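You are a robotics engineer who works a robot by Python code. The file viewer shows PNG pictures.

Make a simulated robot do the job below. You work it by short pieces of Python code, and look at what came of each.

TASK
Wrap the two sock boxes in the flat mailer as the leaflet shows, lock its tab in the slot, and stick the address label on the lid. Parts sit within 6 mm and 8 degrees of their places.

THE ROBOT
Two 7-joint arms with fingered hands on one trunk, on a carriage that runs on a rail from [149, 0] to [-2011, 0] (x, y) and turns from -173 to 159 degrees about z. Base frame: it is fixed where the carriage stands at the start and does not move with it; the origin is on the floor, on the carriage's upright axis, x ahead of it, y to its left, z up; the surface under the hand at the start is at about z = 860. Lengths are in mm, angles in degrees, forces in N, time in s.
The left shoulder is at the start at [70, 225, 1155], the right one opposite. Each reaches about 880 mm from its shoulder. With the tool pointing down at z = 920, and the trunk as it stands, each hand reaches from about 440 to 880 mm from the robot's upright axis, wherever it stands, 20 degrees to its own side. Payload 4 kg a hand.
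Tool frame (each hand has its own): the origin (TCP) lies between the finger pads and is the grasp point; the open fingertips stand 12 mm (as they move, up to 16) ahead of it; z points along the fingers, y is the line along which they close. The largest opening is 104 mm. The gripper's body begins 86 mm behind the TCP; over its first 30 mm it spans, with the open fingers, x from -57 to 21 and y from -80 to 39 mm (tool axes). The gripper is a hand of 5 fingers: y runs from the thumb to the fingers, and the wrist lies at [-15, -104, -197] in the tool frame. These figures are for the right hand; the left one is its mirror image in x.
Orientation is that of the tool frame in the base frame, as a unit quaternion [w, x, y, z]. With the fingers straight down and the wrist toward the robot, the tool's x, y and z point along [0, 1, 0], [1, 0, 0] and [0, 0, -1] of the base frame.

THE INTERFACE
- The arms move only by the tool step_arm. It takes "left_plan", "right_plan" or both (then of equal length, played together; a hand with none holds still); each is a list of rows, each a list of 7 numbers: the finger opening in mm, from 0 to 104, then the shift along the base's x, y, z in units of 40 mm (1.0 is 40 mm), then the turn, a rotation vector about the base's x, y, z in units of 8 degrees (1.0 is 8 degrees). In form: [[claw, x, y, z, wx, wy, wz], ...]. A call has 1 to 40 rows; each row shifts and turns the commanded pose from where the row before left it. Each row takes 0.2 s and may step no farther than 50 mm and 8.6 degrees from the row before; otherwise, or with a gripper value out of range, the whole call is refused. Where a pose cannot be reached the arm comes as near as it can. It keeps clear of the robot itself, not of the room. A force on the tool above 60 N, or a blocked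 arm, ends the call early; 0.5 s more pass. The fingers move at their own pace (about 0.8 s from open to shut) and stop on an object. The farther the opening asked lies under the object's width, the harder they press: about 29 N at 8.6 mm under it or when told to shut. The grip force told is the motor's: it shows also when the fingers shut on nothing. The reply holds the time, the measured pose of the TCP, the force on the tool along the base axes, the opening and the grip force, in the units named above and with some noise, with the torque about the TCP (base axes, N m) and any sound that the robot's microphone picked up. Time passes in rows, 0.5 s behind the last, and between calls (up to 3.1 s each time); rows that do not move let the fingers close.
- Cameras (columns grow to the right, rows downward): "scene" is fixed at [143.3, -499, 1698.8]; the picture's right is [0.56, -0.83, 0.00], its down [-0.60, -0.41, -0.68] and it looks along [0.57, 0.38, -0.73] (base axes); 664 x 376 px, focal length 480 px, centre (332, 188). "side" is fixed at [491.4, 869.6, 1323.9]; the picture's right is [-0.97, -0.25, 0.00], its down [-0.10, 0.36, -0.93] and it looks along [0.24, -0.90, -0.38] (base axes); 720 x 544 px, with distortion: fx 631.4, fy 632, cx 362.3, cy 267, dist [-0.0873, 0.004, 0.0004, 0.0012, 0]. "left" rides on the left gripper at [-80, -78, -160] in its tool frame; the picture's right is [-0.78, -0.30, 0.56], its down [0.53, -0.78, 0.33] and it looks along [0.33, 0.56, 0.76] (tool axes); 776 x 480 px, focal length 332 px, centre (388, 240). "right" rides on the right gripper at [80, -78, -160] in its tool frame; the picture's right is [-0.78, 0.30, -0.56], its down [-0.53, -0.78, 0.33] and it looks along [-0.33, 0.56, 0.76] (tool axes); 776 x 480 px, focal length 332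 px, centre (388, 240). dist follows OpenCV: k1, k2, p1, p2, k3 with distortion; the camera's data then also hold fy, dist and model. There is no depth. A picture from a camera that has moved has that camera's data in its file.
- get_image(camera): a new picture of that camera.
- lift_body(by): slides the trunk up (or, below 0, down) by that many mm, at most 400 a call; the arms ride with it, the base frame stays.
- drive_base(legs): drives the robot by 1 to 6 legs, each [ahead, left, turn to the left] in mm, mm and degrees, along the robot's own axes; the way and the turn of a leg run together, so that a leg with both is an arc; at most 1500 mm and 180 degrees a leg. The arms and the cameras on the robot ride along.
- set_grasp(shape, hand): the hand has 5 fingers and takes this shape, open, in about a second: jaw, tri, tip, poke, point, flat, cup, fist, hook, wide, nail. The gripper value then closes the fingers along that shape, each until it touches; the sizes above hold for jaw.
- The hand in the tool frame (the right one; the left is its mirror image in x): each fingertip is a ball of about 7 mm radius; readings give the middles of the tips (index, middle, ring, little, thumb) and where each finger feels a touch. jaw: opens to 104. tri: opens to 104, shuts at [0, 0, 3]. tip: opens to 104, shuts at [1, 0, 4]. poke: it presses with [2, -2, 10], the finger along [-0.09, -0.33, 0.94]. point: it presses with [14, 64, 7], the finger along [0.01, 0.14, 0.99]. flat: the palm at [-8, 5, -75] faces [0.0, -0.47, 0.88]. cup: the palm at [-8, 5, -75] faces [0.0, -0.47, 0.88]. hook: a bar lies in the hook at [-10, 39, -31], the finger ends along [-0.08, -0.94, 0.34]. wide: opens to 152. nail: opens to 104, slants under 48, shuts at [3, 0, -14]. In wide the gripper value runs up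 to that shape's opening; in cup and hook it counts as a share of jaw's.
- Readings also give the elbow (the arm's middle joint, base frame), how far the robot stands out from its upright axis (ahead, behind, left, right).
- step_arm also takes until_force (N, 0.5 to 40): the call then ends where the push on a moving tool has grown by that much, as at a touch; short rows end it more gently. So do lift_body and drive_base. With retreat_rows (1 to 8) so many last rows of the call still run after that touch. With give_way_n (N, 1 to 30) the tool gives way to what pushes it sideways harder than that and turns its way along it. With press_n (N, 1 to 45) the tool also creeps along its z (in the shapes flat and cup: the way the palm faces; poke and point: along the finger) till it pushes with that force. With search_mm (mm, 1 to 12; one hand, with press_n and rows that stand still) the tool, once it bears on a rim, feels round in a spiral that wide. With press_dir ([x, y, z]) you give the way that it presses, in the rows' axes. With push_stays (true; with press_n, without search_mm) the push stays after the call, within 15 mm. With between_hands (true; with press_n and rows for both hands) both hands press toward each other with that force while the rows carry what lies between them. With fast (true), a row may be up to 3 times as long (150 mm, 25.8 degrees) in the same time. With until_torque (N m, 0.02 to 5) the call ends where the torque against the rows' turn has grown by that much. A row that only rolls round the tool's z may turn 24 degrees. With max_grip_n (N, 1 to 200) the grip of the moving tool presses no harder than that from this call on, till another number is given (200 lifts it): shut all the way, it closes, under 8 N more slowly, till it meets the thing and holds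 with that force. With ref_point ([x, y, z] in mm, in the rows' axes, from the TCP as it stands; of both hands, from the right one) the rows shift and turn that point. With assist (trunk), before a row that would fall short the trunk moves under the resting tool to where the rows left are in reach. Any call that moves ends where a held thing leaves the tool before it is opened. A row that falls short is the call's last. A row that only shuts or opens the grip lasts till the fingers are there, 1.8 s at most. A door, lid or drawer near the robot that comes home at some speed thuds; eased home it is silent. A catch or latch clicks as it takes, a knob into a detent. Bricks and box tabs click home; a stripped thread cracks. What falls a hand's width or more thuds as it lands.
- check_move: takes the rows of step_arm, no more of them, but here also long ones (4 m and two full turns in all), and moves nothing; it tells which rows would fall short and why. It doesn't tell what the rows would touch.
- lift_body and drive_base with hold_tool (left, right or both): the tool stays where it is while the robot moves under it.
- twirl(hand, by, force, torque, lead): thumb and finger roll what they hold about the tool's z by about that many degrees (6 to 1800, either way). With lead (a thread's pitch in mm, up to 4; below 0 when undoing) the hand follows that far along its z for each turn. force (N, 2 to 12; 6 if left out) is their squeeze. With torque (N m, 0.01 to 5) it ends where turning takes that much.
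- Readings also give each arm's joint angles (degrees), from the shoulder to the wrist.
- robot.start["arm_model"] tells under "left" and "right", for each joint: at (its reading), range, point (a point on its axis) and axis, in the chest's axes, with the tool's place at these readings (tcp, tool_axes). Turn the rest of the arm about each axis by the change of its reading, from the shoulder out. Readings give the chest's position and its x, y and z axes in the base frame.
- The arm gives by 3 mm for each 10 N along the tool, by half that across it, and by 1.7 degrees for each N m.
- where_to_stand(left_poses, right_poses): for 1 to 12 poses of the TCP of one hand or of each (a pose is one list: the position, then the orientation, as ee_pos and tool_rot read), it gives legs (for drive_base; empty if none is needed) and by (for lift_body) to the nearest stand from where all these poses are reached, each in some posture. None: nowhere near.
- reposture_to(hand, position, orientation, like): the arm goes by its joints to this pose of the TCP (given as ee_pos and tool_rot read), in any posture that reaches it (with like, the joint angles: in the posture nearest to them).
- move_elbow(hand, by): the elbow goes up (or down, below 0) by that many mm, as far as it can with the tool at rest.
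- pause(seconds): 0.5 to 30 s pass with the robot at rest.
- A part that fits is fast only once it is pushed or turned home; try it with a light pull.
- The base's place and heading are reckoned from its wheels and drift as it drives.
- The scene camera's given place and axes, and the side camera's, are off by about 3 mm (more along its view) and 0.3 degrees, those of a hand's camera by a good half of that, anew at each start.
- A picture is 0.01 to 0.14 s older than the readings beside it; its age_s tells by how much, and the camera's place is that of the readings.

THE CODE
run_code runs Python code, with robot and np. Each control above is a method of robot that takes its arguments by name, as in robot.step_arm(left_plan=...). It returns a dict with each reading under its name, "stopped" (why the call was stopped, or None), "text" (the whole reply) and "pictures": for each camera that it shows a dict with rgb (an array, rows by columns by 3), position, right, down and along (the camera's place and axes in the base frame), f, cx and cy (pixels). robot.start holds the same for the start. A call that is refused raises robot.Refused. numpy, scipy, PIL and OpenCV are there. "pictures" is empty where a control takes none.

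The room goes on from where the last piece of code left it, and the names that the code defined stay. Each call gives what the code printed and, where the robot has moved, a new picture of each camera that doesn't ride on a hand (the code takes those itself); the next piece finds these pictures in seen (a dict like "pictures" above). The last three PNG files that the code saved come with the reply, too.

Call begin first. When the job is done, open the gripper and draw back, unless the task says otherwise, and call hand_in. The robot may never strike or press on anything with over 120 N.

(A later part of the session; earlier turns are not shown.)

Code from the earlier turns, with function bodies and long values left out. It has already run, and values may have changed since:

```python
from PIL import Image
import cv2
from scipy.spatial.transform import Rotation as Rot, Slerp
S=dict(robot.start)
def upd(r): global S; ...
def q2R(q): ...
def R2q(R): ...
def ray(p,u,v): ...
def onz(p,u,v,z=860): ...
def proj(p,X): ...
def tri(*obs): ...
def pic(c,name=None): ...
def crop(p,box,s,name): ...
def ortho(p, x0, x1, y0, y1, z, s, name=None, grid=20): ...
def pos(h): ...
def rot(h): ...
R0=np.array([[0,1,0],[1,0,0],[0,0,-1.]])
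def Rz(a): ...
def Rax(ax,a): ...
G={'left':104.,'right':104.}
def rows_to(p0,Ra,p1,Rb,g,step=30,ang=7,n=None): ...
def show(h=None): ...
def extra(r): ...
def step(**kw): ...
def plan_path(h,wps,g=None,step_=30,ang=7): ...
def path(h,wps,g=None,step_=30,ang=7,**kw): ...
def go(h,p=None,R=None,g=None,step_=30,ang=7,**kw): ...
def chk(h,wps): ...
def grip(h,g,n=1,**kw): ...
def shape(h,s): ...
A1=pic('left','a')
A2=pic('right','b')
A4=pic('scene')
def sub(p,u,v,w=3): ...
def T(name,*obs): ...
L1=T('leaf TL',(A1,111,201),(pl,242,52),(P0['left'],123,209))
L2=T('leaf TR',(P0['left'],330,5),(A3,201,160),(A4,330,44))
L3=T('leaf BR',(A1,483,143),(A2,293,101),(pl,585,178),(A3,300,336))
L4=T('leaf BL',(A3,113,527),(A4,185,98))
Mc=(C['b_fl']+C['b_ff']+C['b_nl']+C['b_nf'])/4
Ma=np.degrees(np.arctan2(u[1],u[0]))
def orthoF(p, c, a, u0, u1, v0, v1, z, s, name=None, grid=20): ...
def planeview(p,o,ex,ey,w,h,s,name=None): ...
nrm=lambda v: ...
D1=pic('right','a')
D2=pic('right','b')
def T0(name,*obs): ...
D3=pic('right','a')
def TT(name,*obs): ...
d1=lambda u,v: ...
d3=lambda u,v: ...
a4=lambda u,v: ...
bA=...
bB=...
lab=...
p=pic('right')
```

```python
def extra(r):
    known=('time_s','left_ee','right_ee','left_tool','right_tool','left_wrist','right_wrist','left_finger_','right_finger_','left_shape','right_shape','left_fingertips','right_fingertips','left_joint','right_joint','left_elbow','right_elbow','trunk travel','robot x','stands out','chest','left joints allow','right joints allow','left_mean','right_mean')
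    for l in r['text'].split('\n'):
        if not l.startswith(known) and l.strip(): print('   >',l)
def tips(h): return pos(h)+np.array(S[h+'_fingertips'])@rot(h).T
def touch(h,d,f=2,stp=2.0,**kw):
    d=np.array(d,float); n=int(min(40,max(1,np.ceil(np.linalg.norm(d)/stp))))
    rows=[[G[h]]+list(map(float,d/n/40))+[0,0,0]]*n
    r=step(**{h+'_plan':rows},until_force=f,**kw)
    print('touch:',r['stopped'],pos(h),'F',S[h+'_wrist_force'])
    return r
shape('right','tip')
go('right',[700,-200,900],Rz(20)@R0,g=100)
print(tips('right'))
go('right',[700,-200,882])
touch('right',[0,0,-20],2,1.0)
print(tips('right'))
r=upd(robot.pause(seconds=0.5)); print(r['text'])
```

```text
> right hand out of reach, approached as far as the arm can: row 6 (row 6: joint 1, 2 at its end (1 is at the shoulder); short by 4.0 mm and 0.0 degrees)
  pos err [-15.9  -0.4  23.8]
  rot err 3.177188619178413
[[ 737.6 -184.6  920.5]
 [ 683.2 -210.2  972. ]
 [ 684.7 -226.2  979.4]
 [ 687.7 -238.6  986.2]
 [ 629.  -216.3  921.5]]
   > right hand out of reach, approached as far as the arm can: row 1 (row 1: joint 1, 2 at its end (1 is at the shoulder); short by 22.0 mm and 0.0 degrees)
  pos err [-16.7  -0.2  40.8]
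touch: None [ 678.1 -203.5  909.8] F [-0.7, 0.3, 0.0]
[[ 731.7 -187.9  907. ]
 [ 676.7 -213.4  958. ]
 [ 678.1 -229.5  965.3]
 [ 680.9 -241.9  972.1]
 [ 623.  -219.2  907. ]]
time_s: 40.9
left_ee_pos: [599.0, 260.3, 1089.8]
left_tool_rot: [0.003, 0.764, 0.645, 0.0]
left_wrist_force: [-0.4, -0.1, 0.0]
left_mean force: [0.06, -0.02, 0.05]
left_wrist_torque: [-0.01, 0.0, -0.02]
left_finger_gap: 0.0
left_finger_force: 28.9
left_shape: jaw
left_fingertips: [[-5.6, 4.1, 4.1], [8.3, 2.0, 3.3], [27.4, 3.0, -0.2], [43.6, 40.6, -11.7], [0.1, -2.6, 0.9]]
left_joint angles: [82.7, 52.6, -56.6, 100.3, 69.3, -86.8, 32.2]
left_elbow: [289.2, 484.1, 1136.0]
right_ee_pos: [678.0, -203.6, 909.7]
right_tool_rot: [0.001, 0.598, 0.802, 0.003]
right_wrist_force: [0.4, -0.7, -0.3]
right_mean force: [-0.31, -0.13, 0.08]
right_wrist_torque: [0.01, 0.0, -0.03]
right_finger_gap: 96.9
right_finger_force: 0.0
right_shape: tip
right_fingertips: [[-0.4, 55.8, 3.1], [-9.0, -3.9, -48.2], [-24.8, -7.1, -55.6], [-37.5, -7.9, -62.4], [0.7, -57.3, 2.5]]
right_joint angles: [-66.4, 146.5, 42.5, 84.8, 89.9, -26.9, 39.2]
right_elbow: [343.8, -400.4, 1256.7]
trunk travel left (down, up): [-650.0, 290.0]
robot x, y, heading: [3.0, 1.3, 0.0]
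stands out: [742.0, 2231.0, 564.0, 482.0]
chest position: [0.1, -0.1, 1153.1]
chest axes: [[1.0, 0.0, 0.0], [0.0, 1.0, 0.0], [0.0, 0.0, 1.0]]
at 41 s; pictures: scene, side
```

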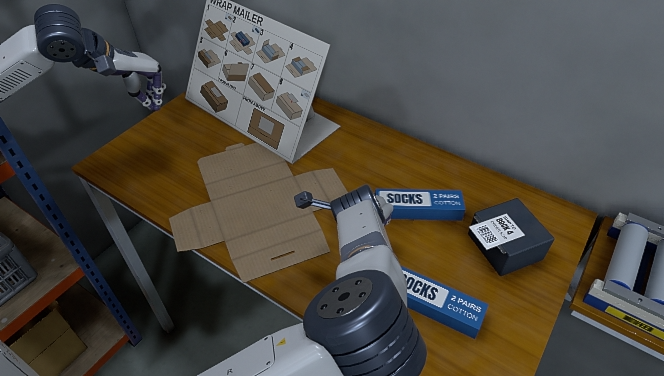

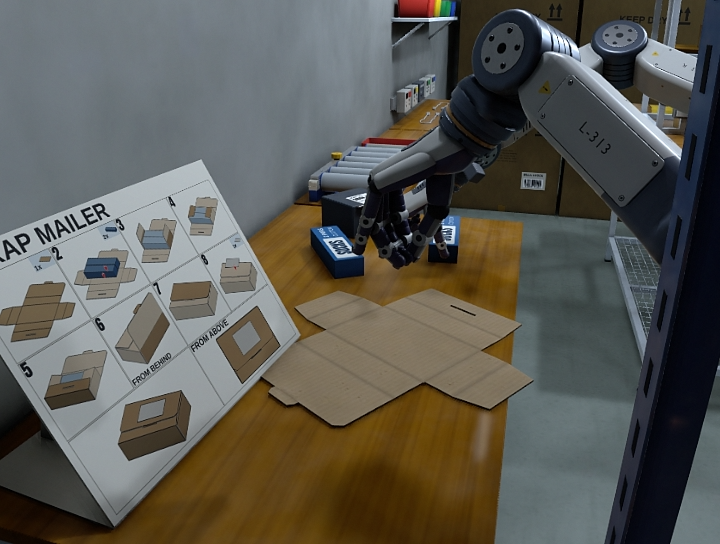

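```python
from scipy.optimize import least_squares
AM=robot.start['arm_model']
def fk(h,q,chest=None,full=False):
    m=AM[h]; R=np.eye(3); t=np.zeros(3); pts=[]
    for i in range(7):
        a=np.array(m['axis'][i]);a/=np.linalg.norm(a);p=np.array(m['point'][i])
        pts.append(R@p+t)
        Ri=Rot.from_rotvec(a*np.radians(q[i]-m['at'][i])).as_matrix()
        t=R@(p-Ri@p)+t; R=R@Ri
    P=R@np.array(m['tcp'])+t; Rt=R@np.array(m['tool_axes']).T
    if chest is None: chest=(np.array(S['chest position']),np.array(S['chest axes']).T)
    c,A=chest
    if full: return c+A@P,A@Rt,[c+A@x for x in pts]
    return c+A@P,A@Rt
for h in ['left','right']:
    P,R=fk(h,S[h+'_joint angles']); print(P,pos(h),np.degrees(np.linalg.norm(Rot.from_matrix(R@rot(h).T).as_rotvec())))
RNG=np.array(AM['left']['range'])
def ik(h,P,R,q0=None,chest=None,w=0.02):
    if q0 is None: q0=S[h+'_joint angles']
    q0=np.clip(np.array(q0,float),RNG[:,0]+1,RNG[:,1]-1); mid=RNG.mean(1); half=(RNG[:,1]-RNG[:,0])/2
    def f(q):
        p,r=fk(h,q,chest)
        return np.r_[p-P,np.degrees(Rot.from_matrix(r@R.T).as_rotvec())*3,w*50*((q-mid)/half)**3]
    s=least_squares(f,q0,bounds=(RNG[:,0],RNG[:,1]))
    return s.x,np.linalg.norm(s.fun[:6]),np.minimum(s.x-RNG[:,0],RNG[:,1]-s.x).min()
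for P,yaw in [([650,-390,890],0),([650,0,880],0),([650,0,880],45),([570,0,890],90),([845,-260,890],38),([600,-200,1050],0)]:
    for q0 in ([60,40,-40,90,60,-90,30],[0,110,20,100,100,-60,30]):
        q,e,m=ik('right',np.array(P,float),Rz(yaw)@R0,q0); print(P,yaw,q,round(e,1),round(m),fk('right',q,full=True)[2][3])
```

```text
[ 599.5  260.4 1089.1] [ 599.   260.3 1089.8] 0.10274172274744767
[ 678.9 -204.6  909.3] [ 678.  -203.6  909.7] 0.1594461817701223
[650, -390, 890] 0 [ 63.2  59.4 -62.5  85.4  60.9 -58.9  26.4] 0.0 56 [ 242.3 -508.8 1076.3]
[650, -390, 890] 0 [-59.4 132.3  27.6  85.4  90.  -22.8  40.4] 0.0 7 [ 282.1 -470.2 1258. ]
[650, 0, 880] 0 [ 78.4  15.8 -86.4  81.8  44.2 -74.7  70.9] 0.0 39 [ 396.2 -298.6 1087.5]
[650, 0, 880] 0 [-66.  147.   49.3 106.1  50.6 -31.5  99. ] 116.5 0 [ 343.4 -397.6 1260.6]
[650, 0, 880] 45 [ 70.8  20.7 -72.6  77.3  64.7 -59.1   9.1] 0.0 44 [ 378.9 -327.4 1052.1]
[650, 0, 880] 45 [-66.  147.   46.7 101.7  66.1 -11.8  48.2] 100.6 0 [ 343.4 -398.1 1259.8]
[570, 0, 890] 90 [ 70.6  23.5 -70.8  79.6  93.9 -68.4 -41.2] 0.0 46 [ 373.6 -343.2 1053.1]
[570, 0, 890] 90 [-66.  147.   48.  102.5 146.2 -18.9 -63.6] 75.3 0 [ 343.4 -397.9 1260.2]
[845, -260, 890] 38 [ 80.8  10.4 -35.3   7.   65.  -53.1 -53.3] 33.9 5 [ 404.9 -275.2 1115.4]
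[845, -260, 890] 38 [-66.  147.   31.7  69.7 164.  -10.7 -51.1] 117.6 0 [ 342.7 -401.5 1255.9]
[600, -200, 1050] 0 [100.5  48.8 -87.4 104.5  68.5 -77.8  57.6] 0.0 37 [ 304.8 -468.  1197.4]
[600, -200, 1050] 0 [-49.1 138.3  51.7 104.5  83.2 -54.7  63.9] 0.0 9 [ 277.7 -439.9 1316.8]
at 41 s; pictures: none, as the robot has not moved
```

```python
go('right',[640,-260,1120],Rz(10)@R0)
P=np.array([620,-300,1120.]);R=Rz(10)@R0
q,e,m=ik('right',P,R,[70,40,-50,90,60,-90,30]);print(q,e,m)
try:
    r=upd(robot.reposture_to(hand='right',position=P.tolist(),orientation=R2q(R),like=q.tolist())); extra(r)
except robot.Refused as ex: print('refused',ex)
show(); print(S['right_elbow'])
```

```text
[103.1  56.3 -80.2  91.2  81.9 -77.1  25.9] 0.0013809059751981828 37.924282096523044
left pos [ 598.8  260.5 1089.3] F [0.3, 0.1, 0.5] T [-0.02, -0.02, -0.02] gap 0.0 gf 28.8 J [80.8, 52.5, -55.3, 100.8, 68.3, -86.8, 32.1]
right pos [ 619.8 -299.5 1119.2] F [0.3, -0.2, -0.4] T [0.01, -0.01, -0.04] gap 96.9 gf 0.1 J [99.7, 56.3, -76.7, 91.7, 80.1, -77.9, 25.7]
[272.0, -496.6, 1198.8]
at 48 s; pictures: scene, side
```

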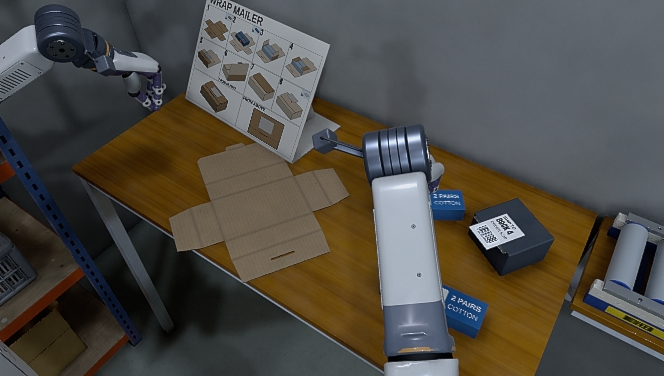

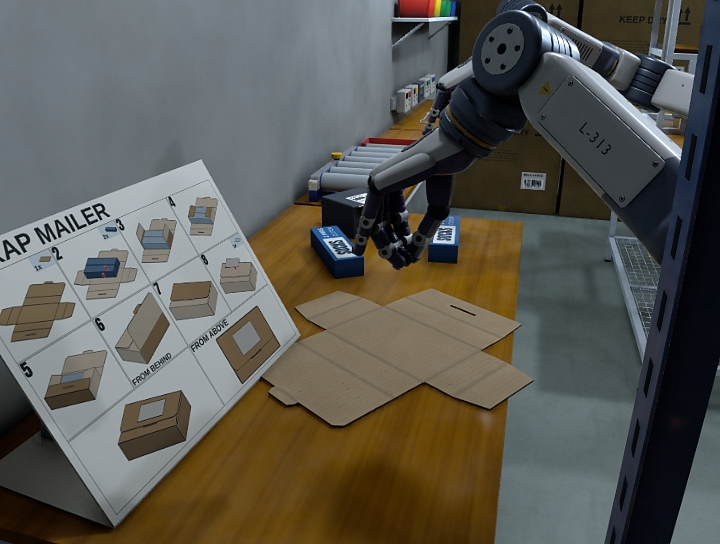

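```python
go('right',[660,-220,930],Rz(20)@R0)
go('right',[660,-220,882])
touch('right',[0,0,-20],2,1.0)
r=upd(robot.pause(seconds=0.5)); print(S['right_mean force'],tips('right')[[0,4]])
extra(r)
go('right',[660,-220,930])
go('right',[649,42,930],Rz(20)@R0)
go('right',[649,42,883])
touch('right',[0,0,-20],2,1.0)
r=upd(robot.pause(seconds=0.5)); print(S['right_mean force'],tips('right')[[0,4]])
extra(r)
p=pic('right','a')
```

```text
> right_touch: [[0.5, 54.4, 9.3], -, -, -, -]
   > stopped in row 16 (right hand): the force on the tool changed by as much as was asked; the commanded pose now lies on the row's line, as far along as the tool got
touch: stopped in row 16 (right hand): the force on the tool changed by as much as was asked; the commanded pose now lies on the row's line, as far along as the tool got [ 662.1 -220.2  870.3] F [0.7, -0.1, -0.2]
[-0.1, 0.23, 1.08] [[ 717.2 -200.9  867.6]
 [ 608.2 -240.3  868.1]]
   > right_touch: [-, -, -, -, [0.1, -56.9, 8.7]]
   > right_touch: [[-0.4, 54.8, 9.3], -, -, -, -]
   > stopped in row 13 (right hand): the force on the tool changed by as much as was asked; the commanded pose now lies on the row's line, as far along as the tool got
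touch: stopped in row 13 (right hand): the force on the tool changed by as much as was asked; the commanded pose now lies on the row's line, as far along as the tool got [648.8  40.1 871.9] F [-0.4, -0.1, 0.6]
[-0.19, 0.29, 0.6] [[703.7  58.8 868.1]
 [594.2  20.1 869.7]]
   > right_touch: [[0.0, 57.7, 8.7], -, -, -, [0.2, -57.9, 8.6]]
at 64 s; pictures: scene, side, a.png
```

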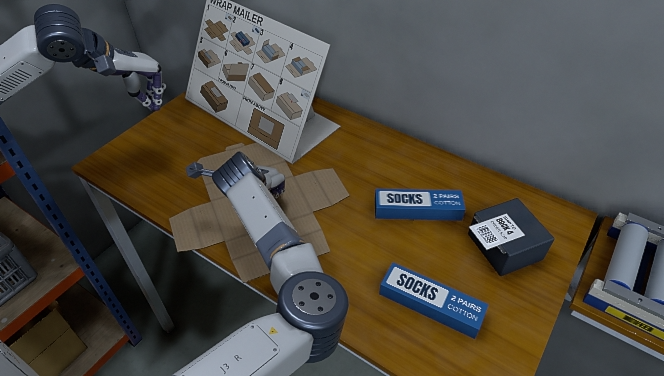

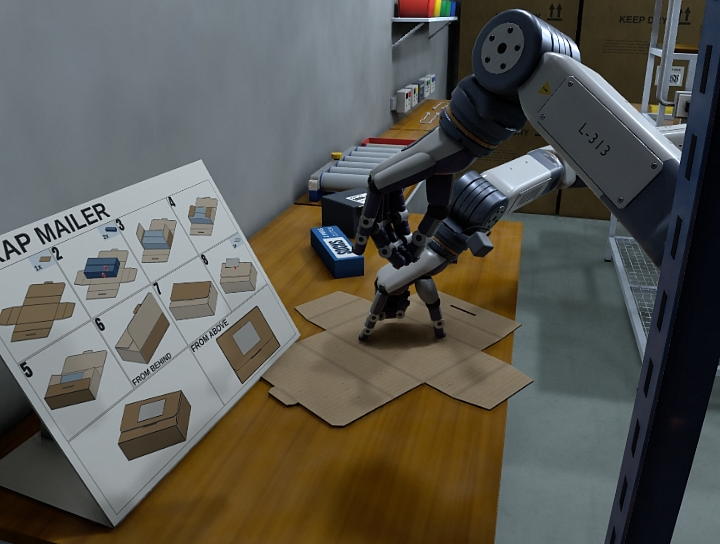

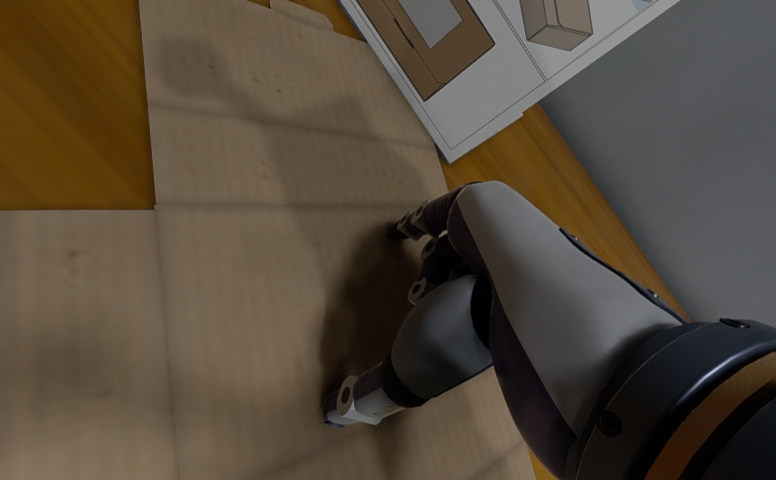

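```python
def slide(h,d,ang=0,f=5,stp=4,astp=2,**kw):
    d=np.array(d,float); n=int(max(1,np.ceil(np.linalg.norm(d)/stp),np.ceil(abs(ang)/astp)))
    rows=[[G[h],0,0,0,0,0,0]]*3+[[G[h]]+list(map(float,d/n/40))+[0,0,ang/n/8]]*n
    r=step(**{h+'_plan':rows},press_n=f,**kw); show(h); return r
s0=pic('side')
slide('right',[-20,-6,0],0,5)
p=pic('right','a'); s1=pic('side')
Image.fromarray(np.clip(np.abs(s1['rgb'].astype(int)-s0['rgb'])*3,0,255).astype(np.uint8)).save('b.png')
```

```text
> right_touch: [[0.7, 57.4, 9.2], -, -, -, [3.4, -55.4, 9.6]]
right pos [631.4  34.9 872. ] F [1.3, 0.3, 4.7] T [-0.09, 0.18, 0.03] gap 86.8 gf 0.0 J [77.6, 16.3, -86.7, 83.3, 49.3, -64.4, 54.2]
at 67 s; pictures: scene, side, a.png, b.png
```

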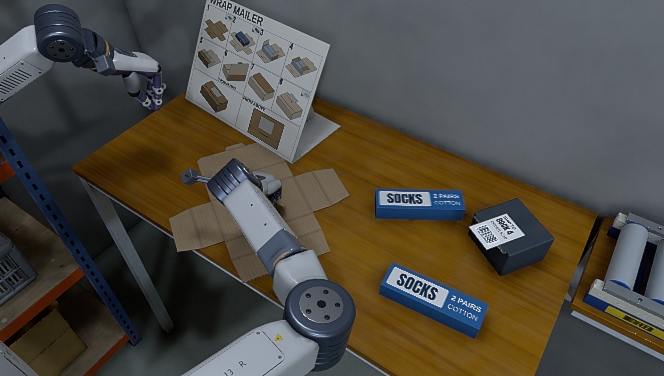

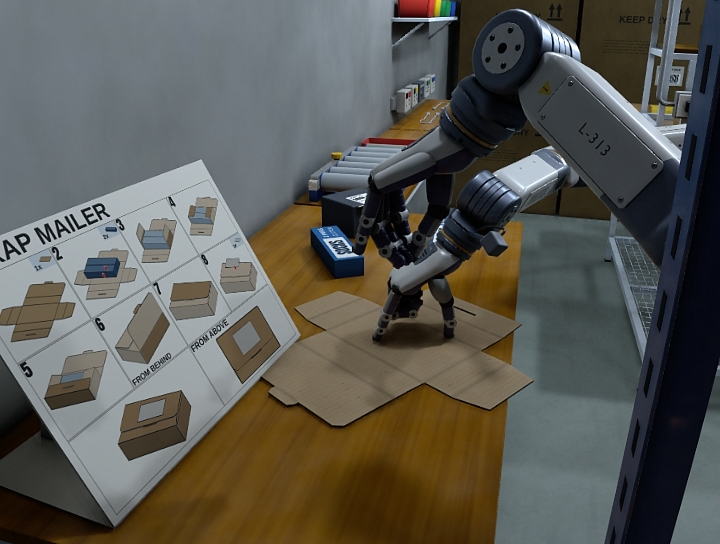

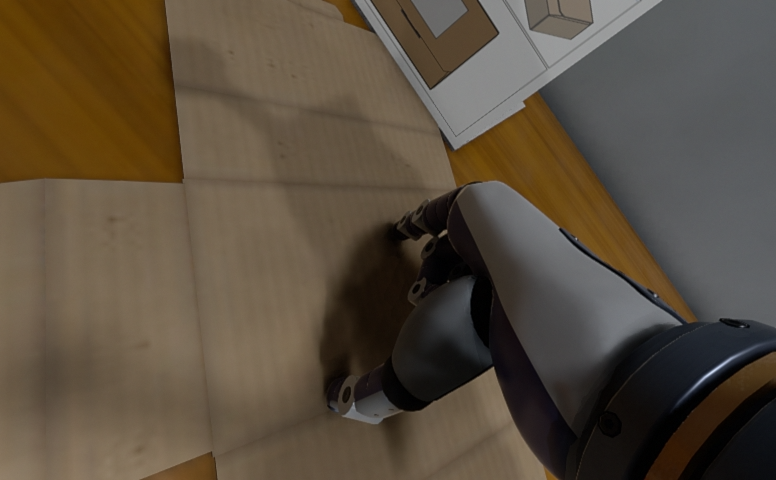

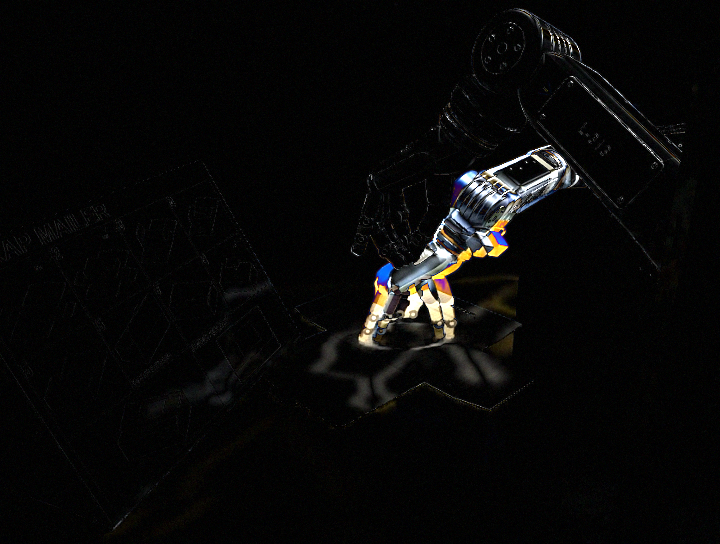

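```python
go('right',[600,20,960],Rz(20)@R0)
shape('right','flat'); print(S['right_fingertips']); print(tips('right'))
p=pic('right','a')
```

```text
[[11.9, 93.1, -20.4], [-11.3, 103.3, -16.9], [-32.1, 90.1, -16.9], [-54.3, 69.0, -29.9], [46.9, 53.7, -44.4]]
[[ 680.9   64.7  978.2]
 [ 698.5   46.5  974.9]
 [ 693.4   22.4  975. ]
 [ 681.3   -5.7  988.2]
 [ 631.7   84.  1002. ]]
at 71 s; pictures: scene, side, a.png
```

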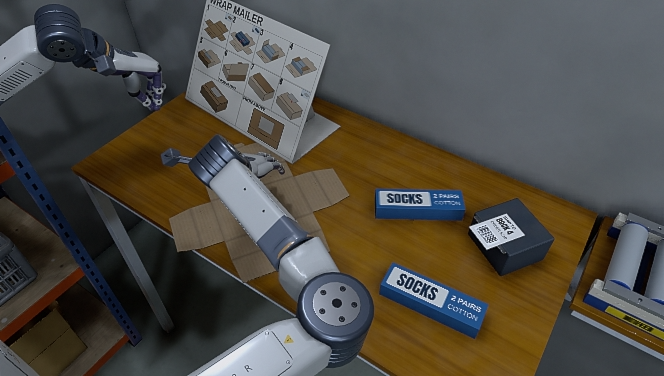

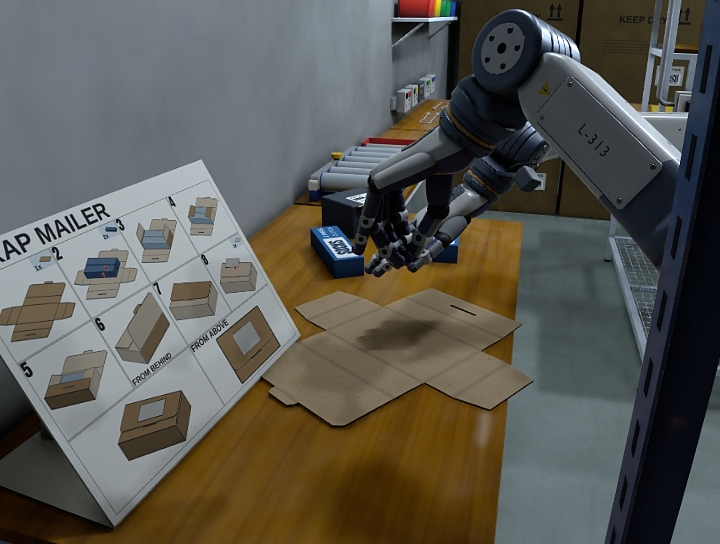

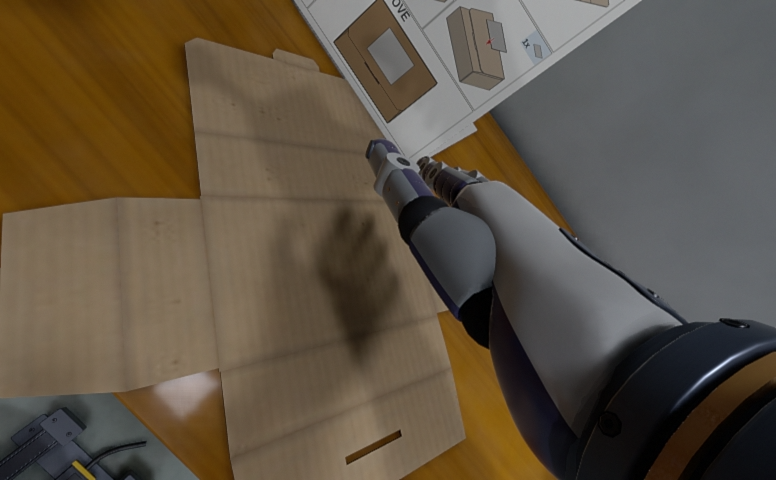

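```python
go('right',[585,25,870])
touch('right',[0,0,-25],2,1.0)
print(tips('right'))
s0=pic('side')
slide('right',[-20,-6,0],0,5,press_dir=[0,0,-1])
p=pic('right','a'); s1=pic('side')
Image.fromarray(np.clip(np.abs(s1['rgb'].astype(int)-s0['rgb'])*3,0,255).astype(np.uint8)).save('b.png')
```

```text
> right_touch: [-, [-10.2, 106.4, -12.7], -, -, -]
   > stopped in row 24 (right hand): the force on the tool changed by as much as was asked; the commanded pose now lies on the row's line, as far along as the tool got
touch: stopped in row 24 (right hand): the force on the tool changed by as much as was asked; the commanded pose now lies on the row's line, as far along as the tool got [586.3  23.8 849.5] F [0.3, -0.3, 1.2]
[[668.9  67.1 871.5]
 [689.7  50.2 870.1]
 [688.4  27.2 874.6]
 [675.9  -1.5 886.4]
 [625.4  81.9 897.2]]
   > right_touch: [-, [-10.3, 107.8, -17.8], -, -, -]
right pos [566.1  18.4 844.6] F [2.9, 1.7, 4.1] T [0.13, -0.41, 0.03] gap 96.1 gf 0.0 J [73.1, 22.9, -88.7, 99.3, 39.9, -68.0, 63.7]
at 80 s; pictures: scene, side, a.png, b.png
```

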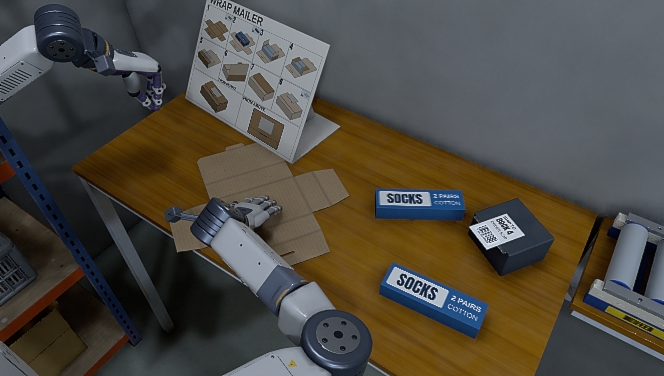

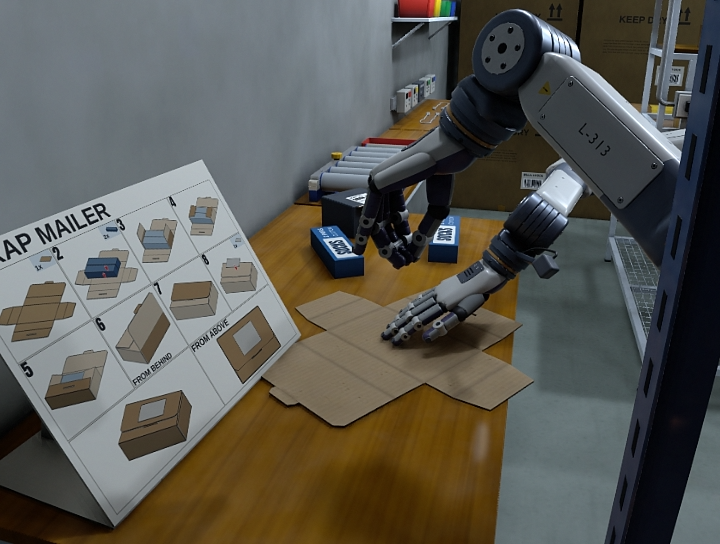

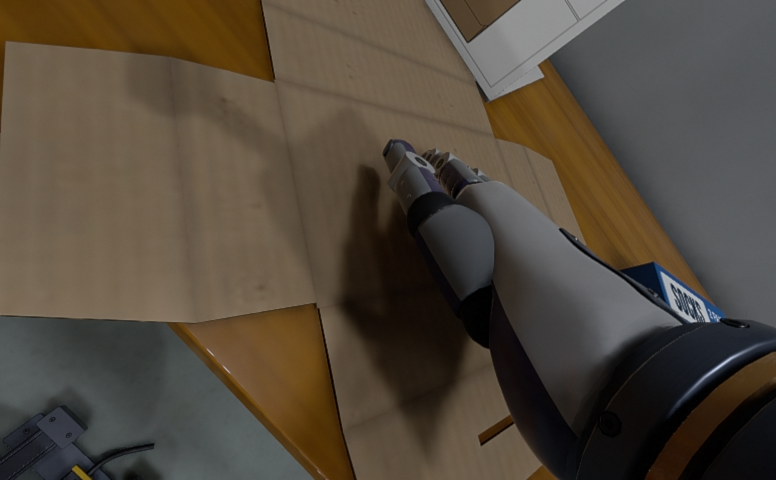

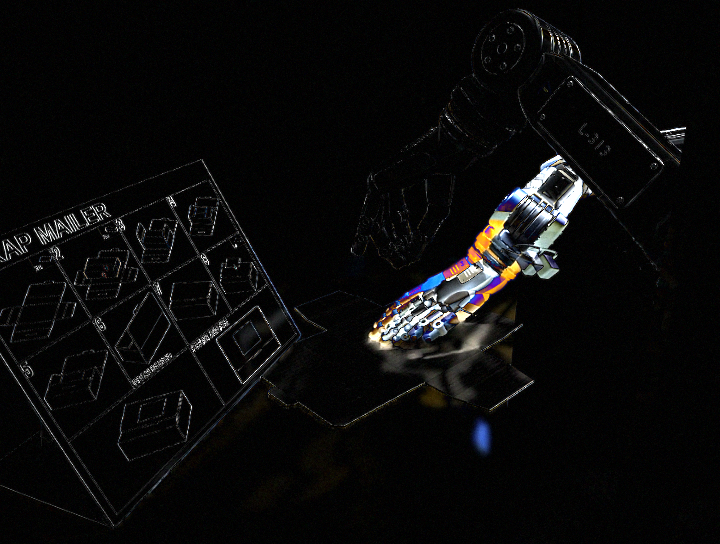

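```python
crop(p,(420,20,580,150),7,'b')
go('right',[566,18,960])
shape('right','jaw')
def look(h,cam,target,tool_dir=None,px=None):
    pass
Rr=Rz(65)@Rax([0,1,0],-25)@R0
chk('right',[([650,-100,1020],Rz(40)@R0),([850,-120,960],Rr)])
```

```text
pos err [-1.6 -1.  -2.8]
right hand would fall short: row 4 (row 4: the arm is stretched; short by 54.0 mm and 9.0 degrees; no clear posture reaches the last pose from here; with assist the robot looks for a place from which the rows are in reach)
right fingertips at the last pose, as now bent (base frame): [[869.0, -68.0, 983.0], [885.0, -74.0, 982.0], [900.0, -82.0, 986.0], [910.0, -99.0, 1003.0], [824.0, -164.0, 934.0]]
at 82 s; pictures: scene, side, b.png
```

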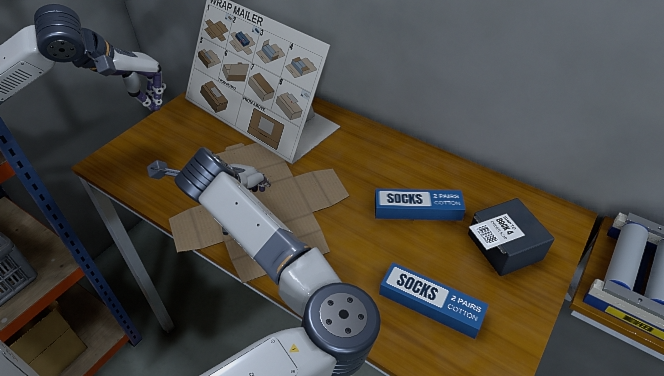

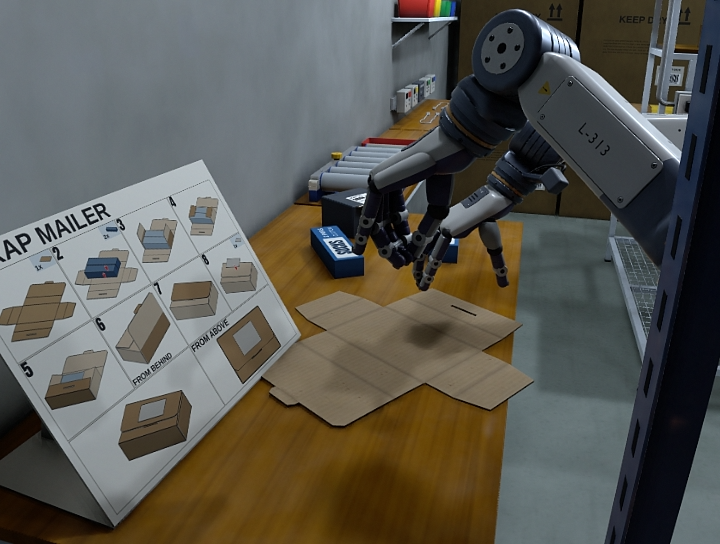

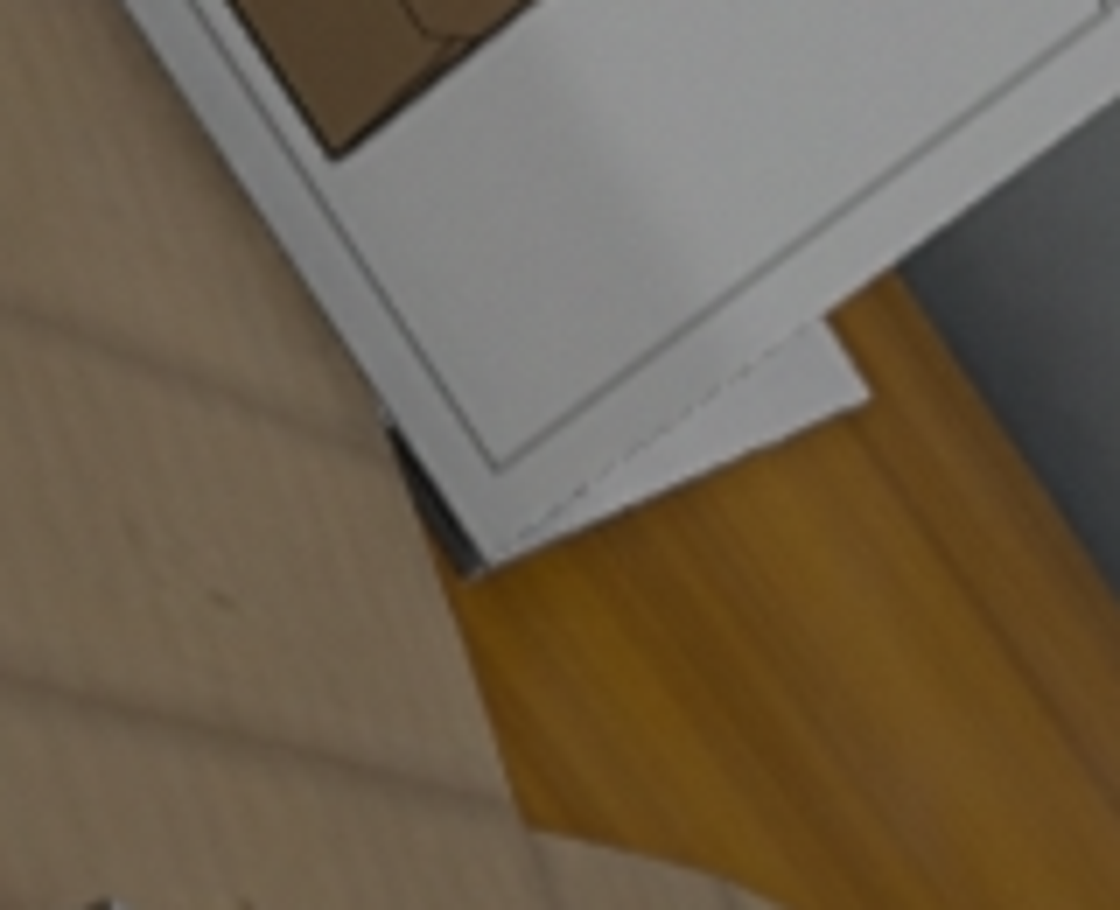

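```python
def M(u,v,z=0):
    ca,sa=np.cos(np.radians(Ma)),np.sin(np.radians(Ma))
    return np.array([Mc[0]+u*ca-v*sa,Mc[1]+u*sa+v*ca,z])
def Md(u,v,z=0): return M(u,v,z)-M(0,0,0)
def toM(X):
    X=np.array(X,float); ca,sa=np.cos(np.radians(Ma)),np.sin(np.radians(Ma)); d=X[...,:2]-Mc[:2]
    return np.stack([d[...,0]*ca+d[...,1]*sa,-d[...,0]*sa+d[...,1]*ca,X[...,2]],-1)
def Rt(yaw,pitch=0,roll=0):
    # pitch>0: tool z tilts forward (fingers up); roll about the forward axis
    return Rz(yaw)@Rax([0,1,0],-pitch)@Rax([1,0,0],roll)@R0
def tcp_for(h,i,X,R): return np.array(X,float)-R@np.array(S[h+'_fingertips'][i])
go('right',[620,-120,960],Rt(0))
shape('right','nail'); grip('right',40,1)
print(S['right_fingertips'])
R=Rt(Ma,-10)
P=tcp_for('right',0,M(118,-150,885),R); print(P,ik('right',P,R))
go('right',P+[0,0,40],R); go('right',P,R)
touch('right',[0,0,-25],2,1.0)
print(toM(tips('right')))
p=pic('right','a')
```

```text
[[1.9, 26.9, -14.1], [-8.8, -4.5, -46.8], [-24.8, -7.2, -54.9], [-36.0, -8.4, -61.4], [2.1, -27.7, -14.2]]
[ 643.6 -133.9  875.8] (array([ 85.9,  26.8, -95. ,  82. ,  60.1, -82.5,  91.4]), np.float64(0.0019259790181267535), np.float64(32.47602425485708))
   > right_touch: [[4.4, 32.3, -7.7], -, -, -, -]
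   > stopped in row 21 (right hand): the force on the tool changed by as much as was asked; the commanded pose now lies on the row's line, as far along as the tool got
touch: stopped in row 21 (right hand): the force on the tool changed by as much as was asked; the commanded pose now lies on the row's line, as far along as the tool got [ 644.4 -133.5  858.7] F [-0.2, -0.3, 1.3]
[[ 118.4 -149.   868.3]
 [  93.2 -159.9  905.6]
 [  92.1 -175.9  914. ]
 [  92.1 -187.1  920.6]
 [  64.7 -149.2  877.5]]
at 95 s; pictures: scene, side, a.png
```

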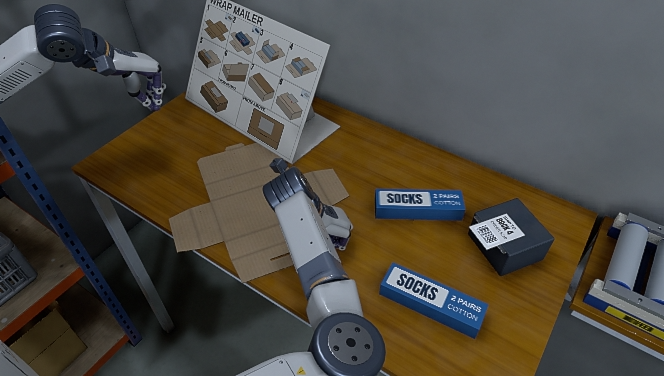

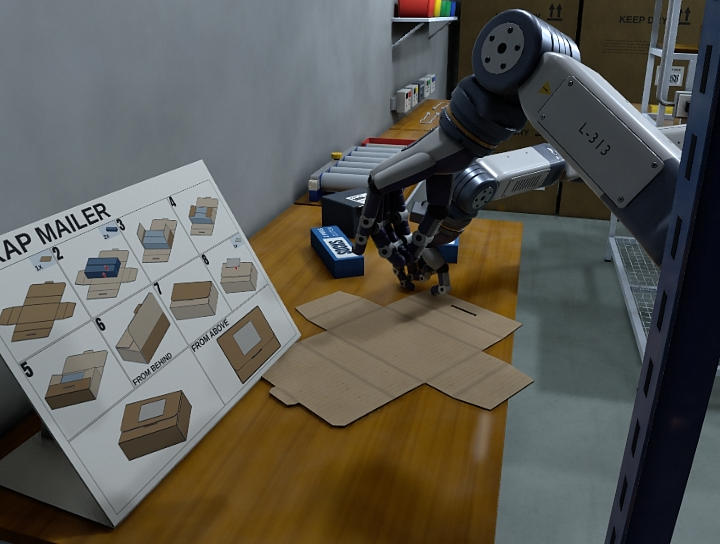

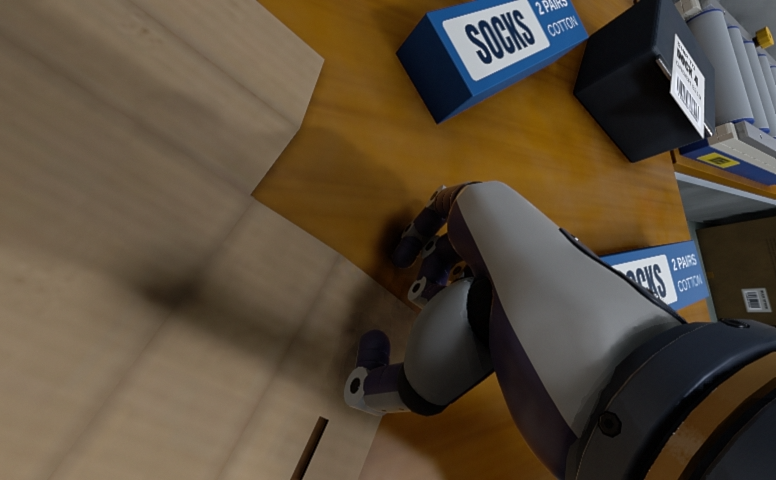

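```python
for k in range(3):
    slide('right',Md(-9,0),0,2.5,stp=1.5,press_dir=[0,0,-1])
    print(toM(tips('right'))[[0,4]])
    p=pic('right'); crop(p,(200,130,520,440),3,'abc'[k])
```

```text
> right_touch: [[3.8, 31.5, -8.2], -, -, -, -]
right pos [ 636.2 -128.4  858.1] F [1.6, -0.2, 3.0] T [-0.04, -0.09, -0.04] gap 41.2 gf 0.0 J [74.6, 26.5, -81.5, 83.3, 49.0, -88.7, 88.1]
[[ 109.2 -150.2  867.4]
 [  54.9 -149.3  876.7]]
   > right_touch: [[2.6, 30.4, -8.1], -, -, -, -]
right pos [ 627.9 -125.   858.1] F [0.9, -1.2, 1.3] T [-0.02, -0.03, 0.02] gap 41.7 gf 0.0 J [74.4, 26.6, -81.5, 85.0, 48.8, -89.7, 89.3]
[[ 100.6 -151.7  867.2]
 [  46.1 -150.8  876.8]]
   > right_touch: [[2.5, 28.5, -7.5], -, -, -, -]
right pos [ 620.5 -119.   858. ] F [0.5, 0.1, 3.3] T [-0.02, -0.06, -0.03] gap 40.2 gf 0.0 J [74.1, 26.6, -81.4, 86.7, 48.5, -90.7, 90.6]
[[  90.3 -149.8  867.5]
 [  36.6 -149.7  876.6]]
at 102 s; pictures: scene, side, a.png, b.png, c.png
```

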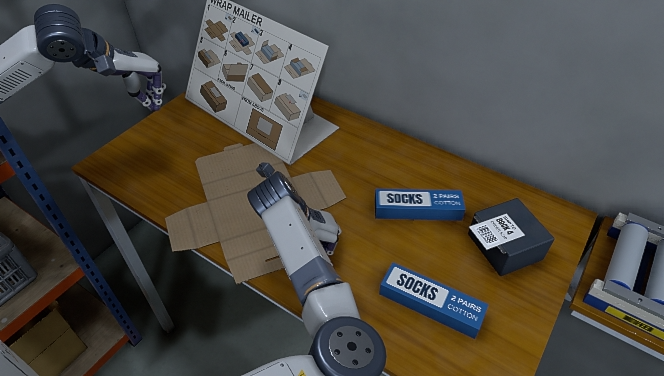

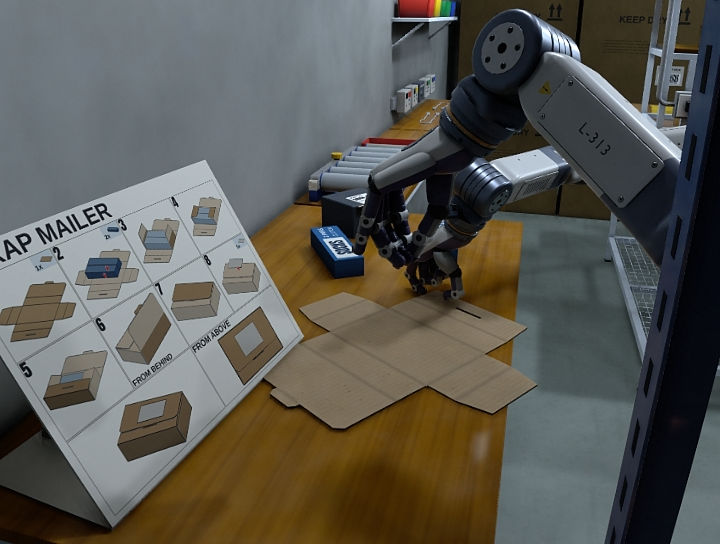

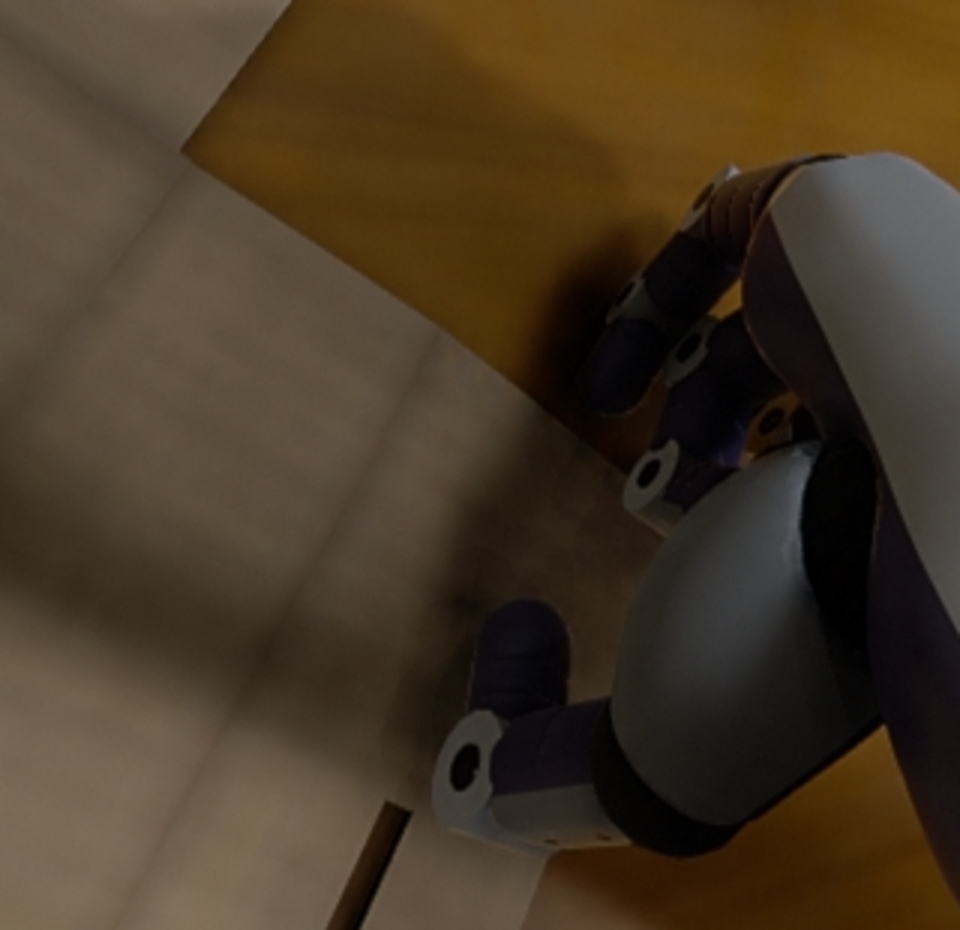

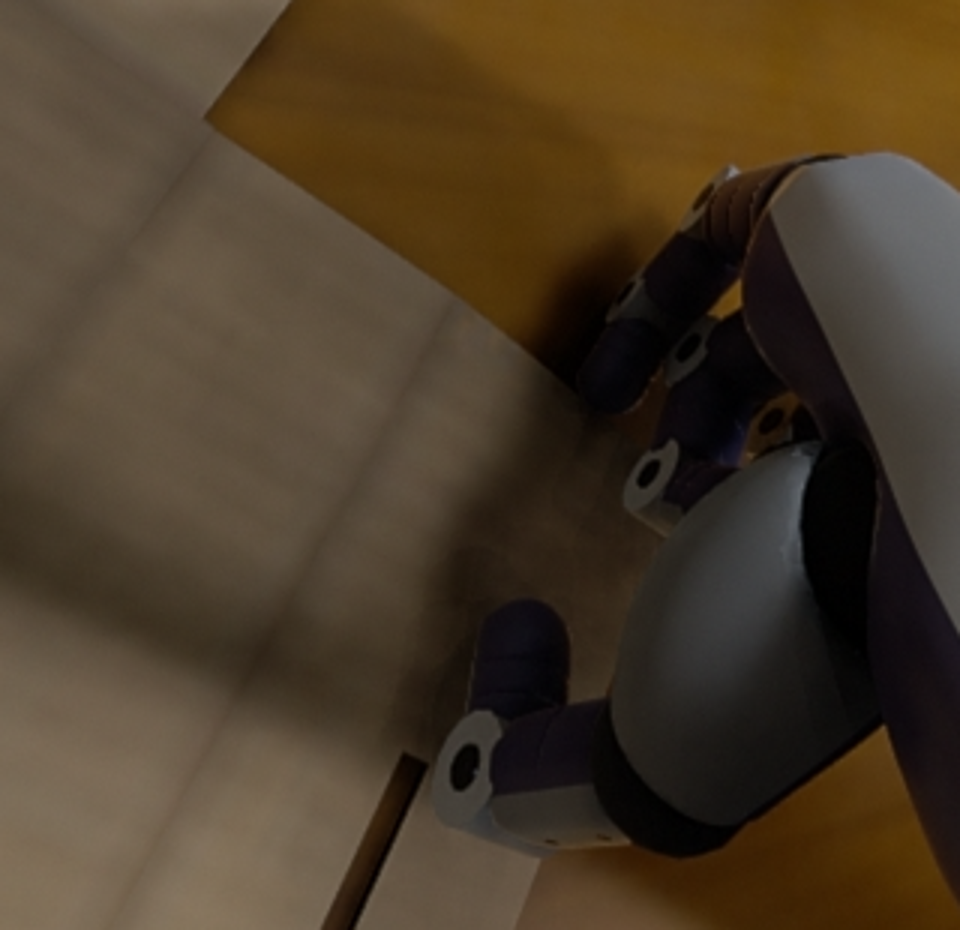

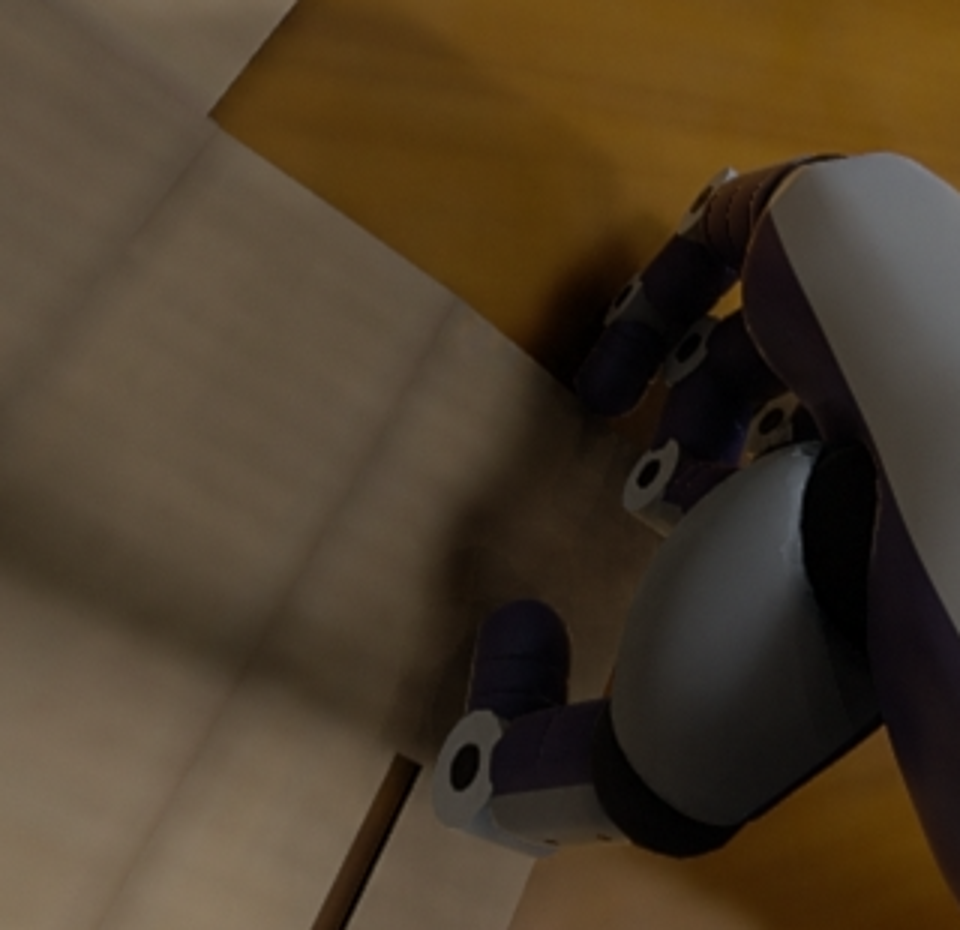

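```python
go('right',pos('right')+Md(6,0,40))
go('right',[560,-160,1060],Rt(20))
from scipy.optimize import minimize
from scipy.ndimage import map_coordinates, gaussian_filter
OUT={'far':[(102,61),(150,61),(200.5,49),(200.5,-49),(150,-61),(102,-61)],
 'front':[(101.5,-62),(101.5,-115),(95,-177),(-95,-177),(-101.5,-115),(-101.5,-62)],
 'near':[(-102,-61),(-150,-61),(-200.5,-49),(-200.5,49),(-150,61),(-102,61)],
 'lid':[(-101.5,62),(-101.5,204),(-91,214.5),(-25,214.5),(-25,225),(-20,230),(20,230),(25,225),(25,214.5),(91,214.5),(101.5,204),(101.5,62)]}
def outline(parts):
    P=[];N=[]
    for k in parts:
        o=np.array(OUT[k],float)
        for a,b in zip(o[:-1],o[1:]):
            L=np.linalg.norm(b-a);t=(b-a)/L
            for s in np.arange(2,L-1,3): P.append(a+t*s);N.append([-t[1],t[0]])
    return np.array(P),np.array(N)
ZC=864.
def fitM(ps,x0=None,parts=('far','front','near','lid'),wide=True,z=None):
    z=ZC if z is None else z
    P,N=outline(parts)
    if x0 is None: x0=[Mc[0],Mc[1],Ma]
    ims=[]
    for p in ps:
        f=p['rgb'].astype(float)+3; r=f[...,2]/f[...,0]
        ims.append(np.clip(r,0.1,0.6))
    def sc(x,d,sig):
        ca,sa=np.cos(np.radians(x[2])),np.sin(np.radians(x[2]));Rm=np.array([[ca,-sa],[sa,ca]]);s=0
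        for p,im in zip(ps,sig):
            v=[]
            for sg in(-1,1):
                X=np.c_[(P+sg*d*N)@Rm.T+x[:2],np.full(len(P),z)];uv=proj(p,X)-0.5
                v.append(map_coordinates(im,[uv[:,1],uv[:,0]],order=1,cval=np.nan))
            s+=np.nansum(np.clip(v[0]-v[1],0,1))
        return -s
    x=np.array(x0,float)
    for d,g in ([(12,6),(5,2.5),(2,1)] if wide else [(5,2.5),(2,1)]):
        sig=[gaussian_filter(im,g) for im in ims]
        x=minimize(sc,x,args=(d,sig),method='Nelder-Mead',options=dict(initial_simplex=np.vstack([x,x+[d,0,0],x+[0,d,0],x+[0,0,d/3]]),xatol=0.05,fatol=0.01)).x
    return x
def setM(x):
    global Mc,Ma
    Mc=np.array([x[0],x[1],ZC]);Ma=float(x[2])
def drawM(p,name,s=1.6,extra3=None):
    im=cv2.resize(p['rgb'],None,fx=s,fy=s,interpolation=cv2.INTER_CUBIC)
    for k,o in OUT.items():
        uv=proj(p,[M(a,b,ZC) for a,b in o])*s
        cv2.polylines(im,[np.int32(uv*16-8)],False,(0,255,0),1,cv2.LINE_AA,4)
    if extra3 is not None:
        for o in extra3:
            uv=proj(p,o)*s; cv2.polylines(im,[np.int32(uv*16-8)],False,(255,0,0),1,cv2.LINE_AA,4)
    Image.fromarray(im).save(name+'.png')
for p in (A1,A2): print('before',fitM([p]))
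pl=pic('left');pr=pic('right')
for p in (pl,pr): print(fitM([p]))
setM(fitM([pl,pr])); print(Mc,Ma)
drawM(pl,'a',extra3=[[L1,L2,L3,L4]]);drawM(pr,'b',extra3=[[L2,L3,L4]])
```

```text
before [650.7  41.5 -32.1]
before [650.8  42.6 -32.4]
[645.   46.9 -33.3]
[641.9  48.4 -33.4]
[642.7  48.3 864. ] -33.54852817200094
at 105 s; pictures: scene, side, a.png, b.png
```

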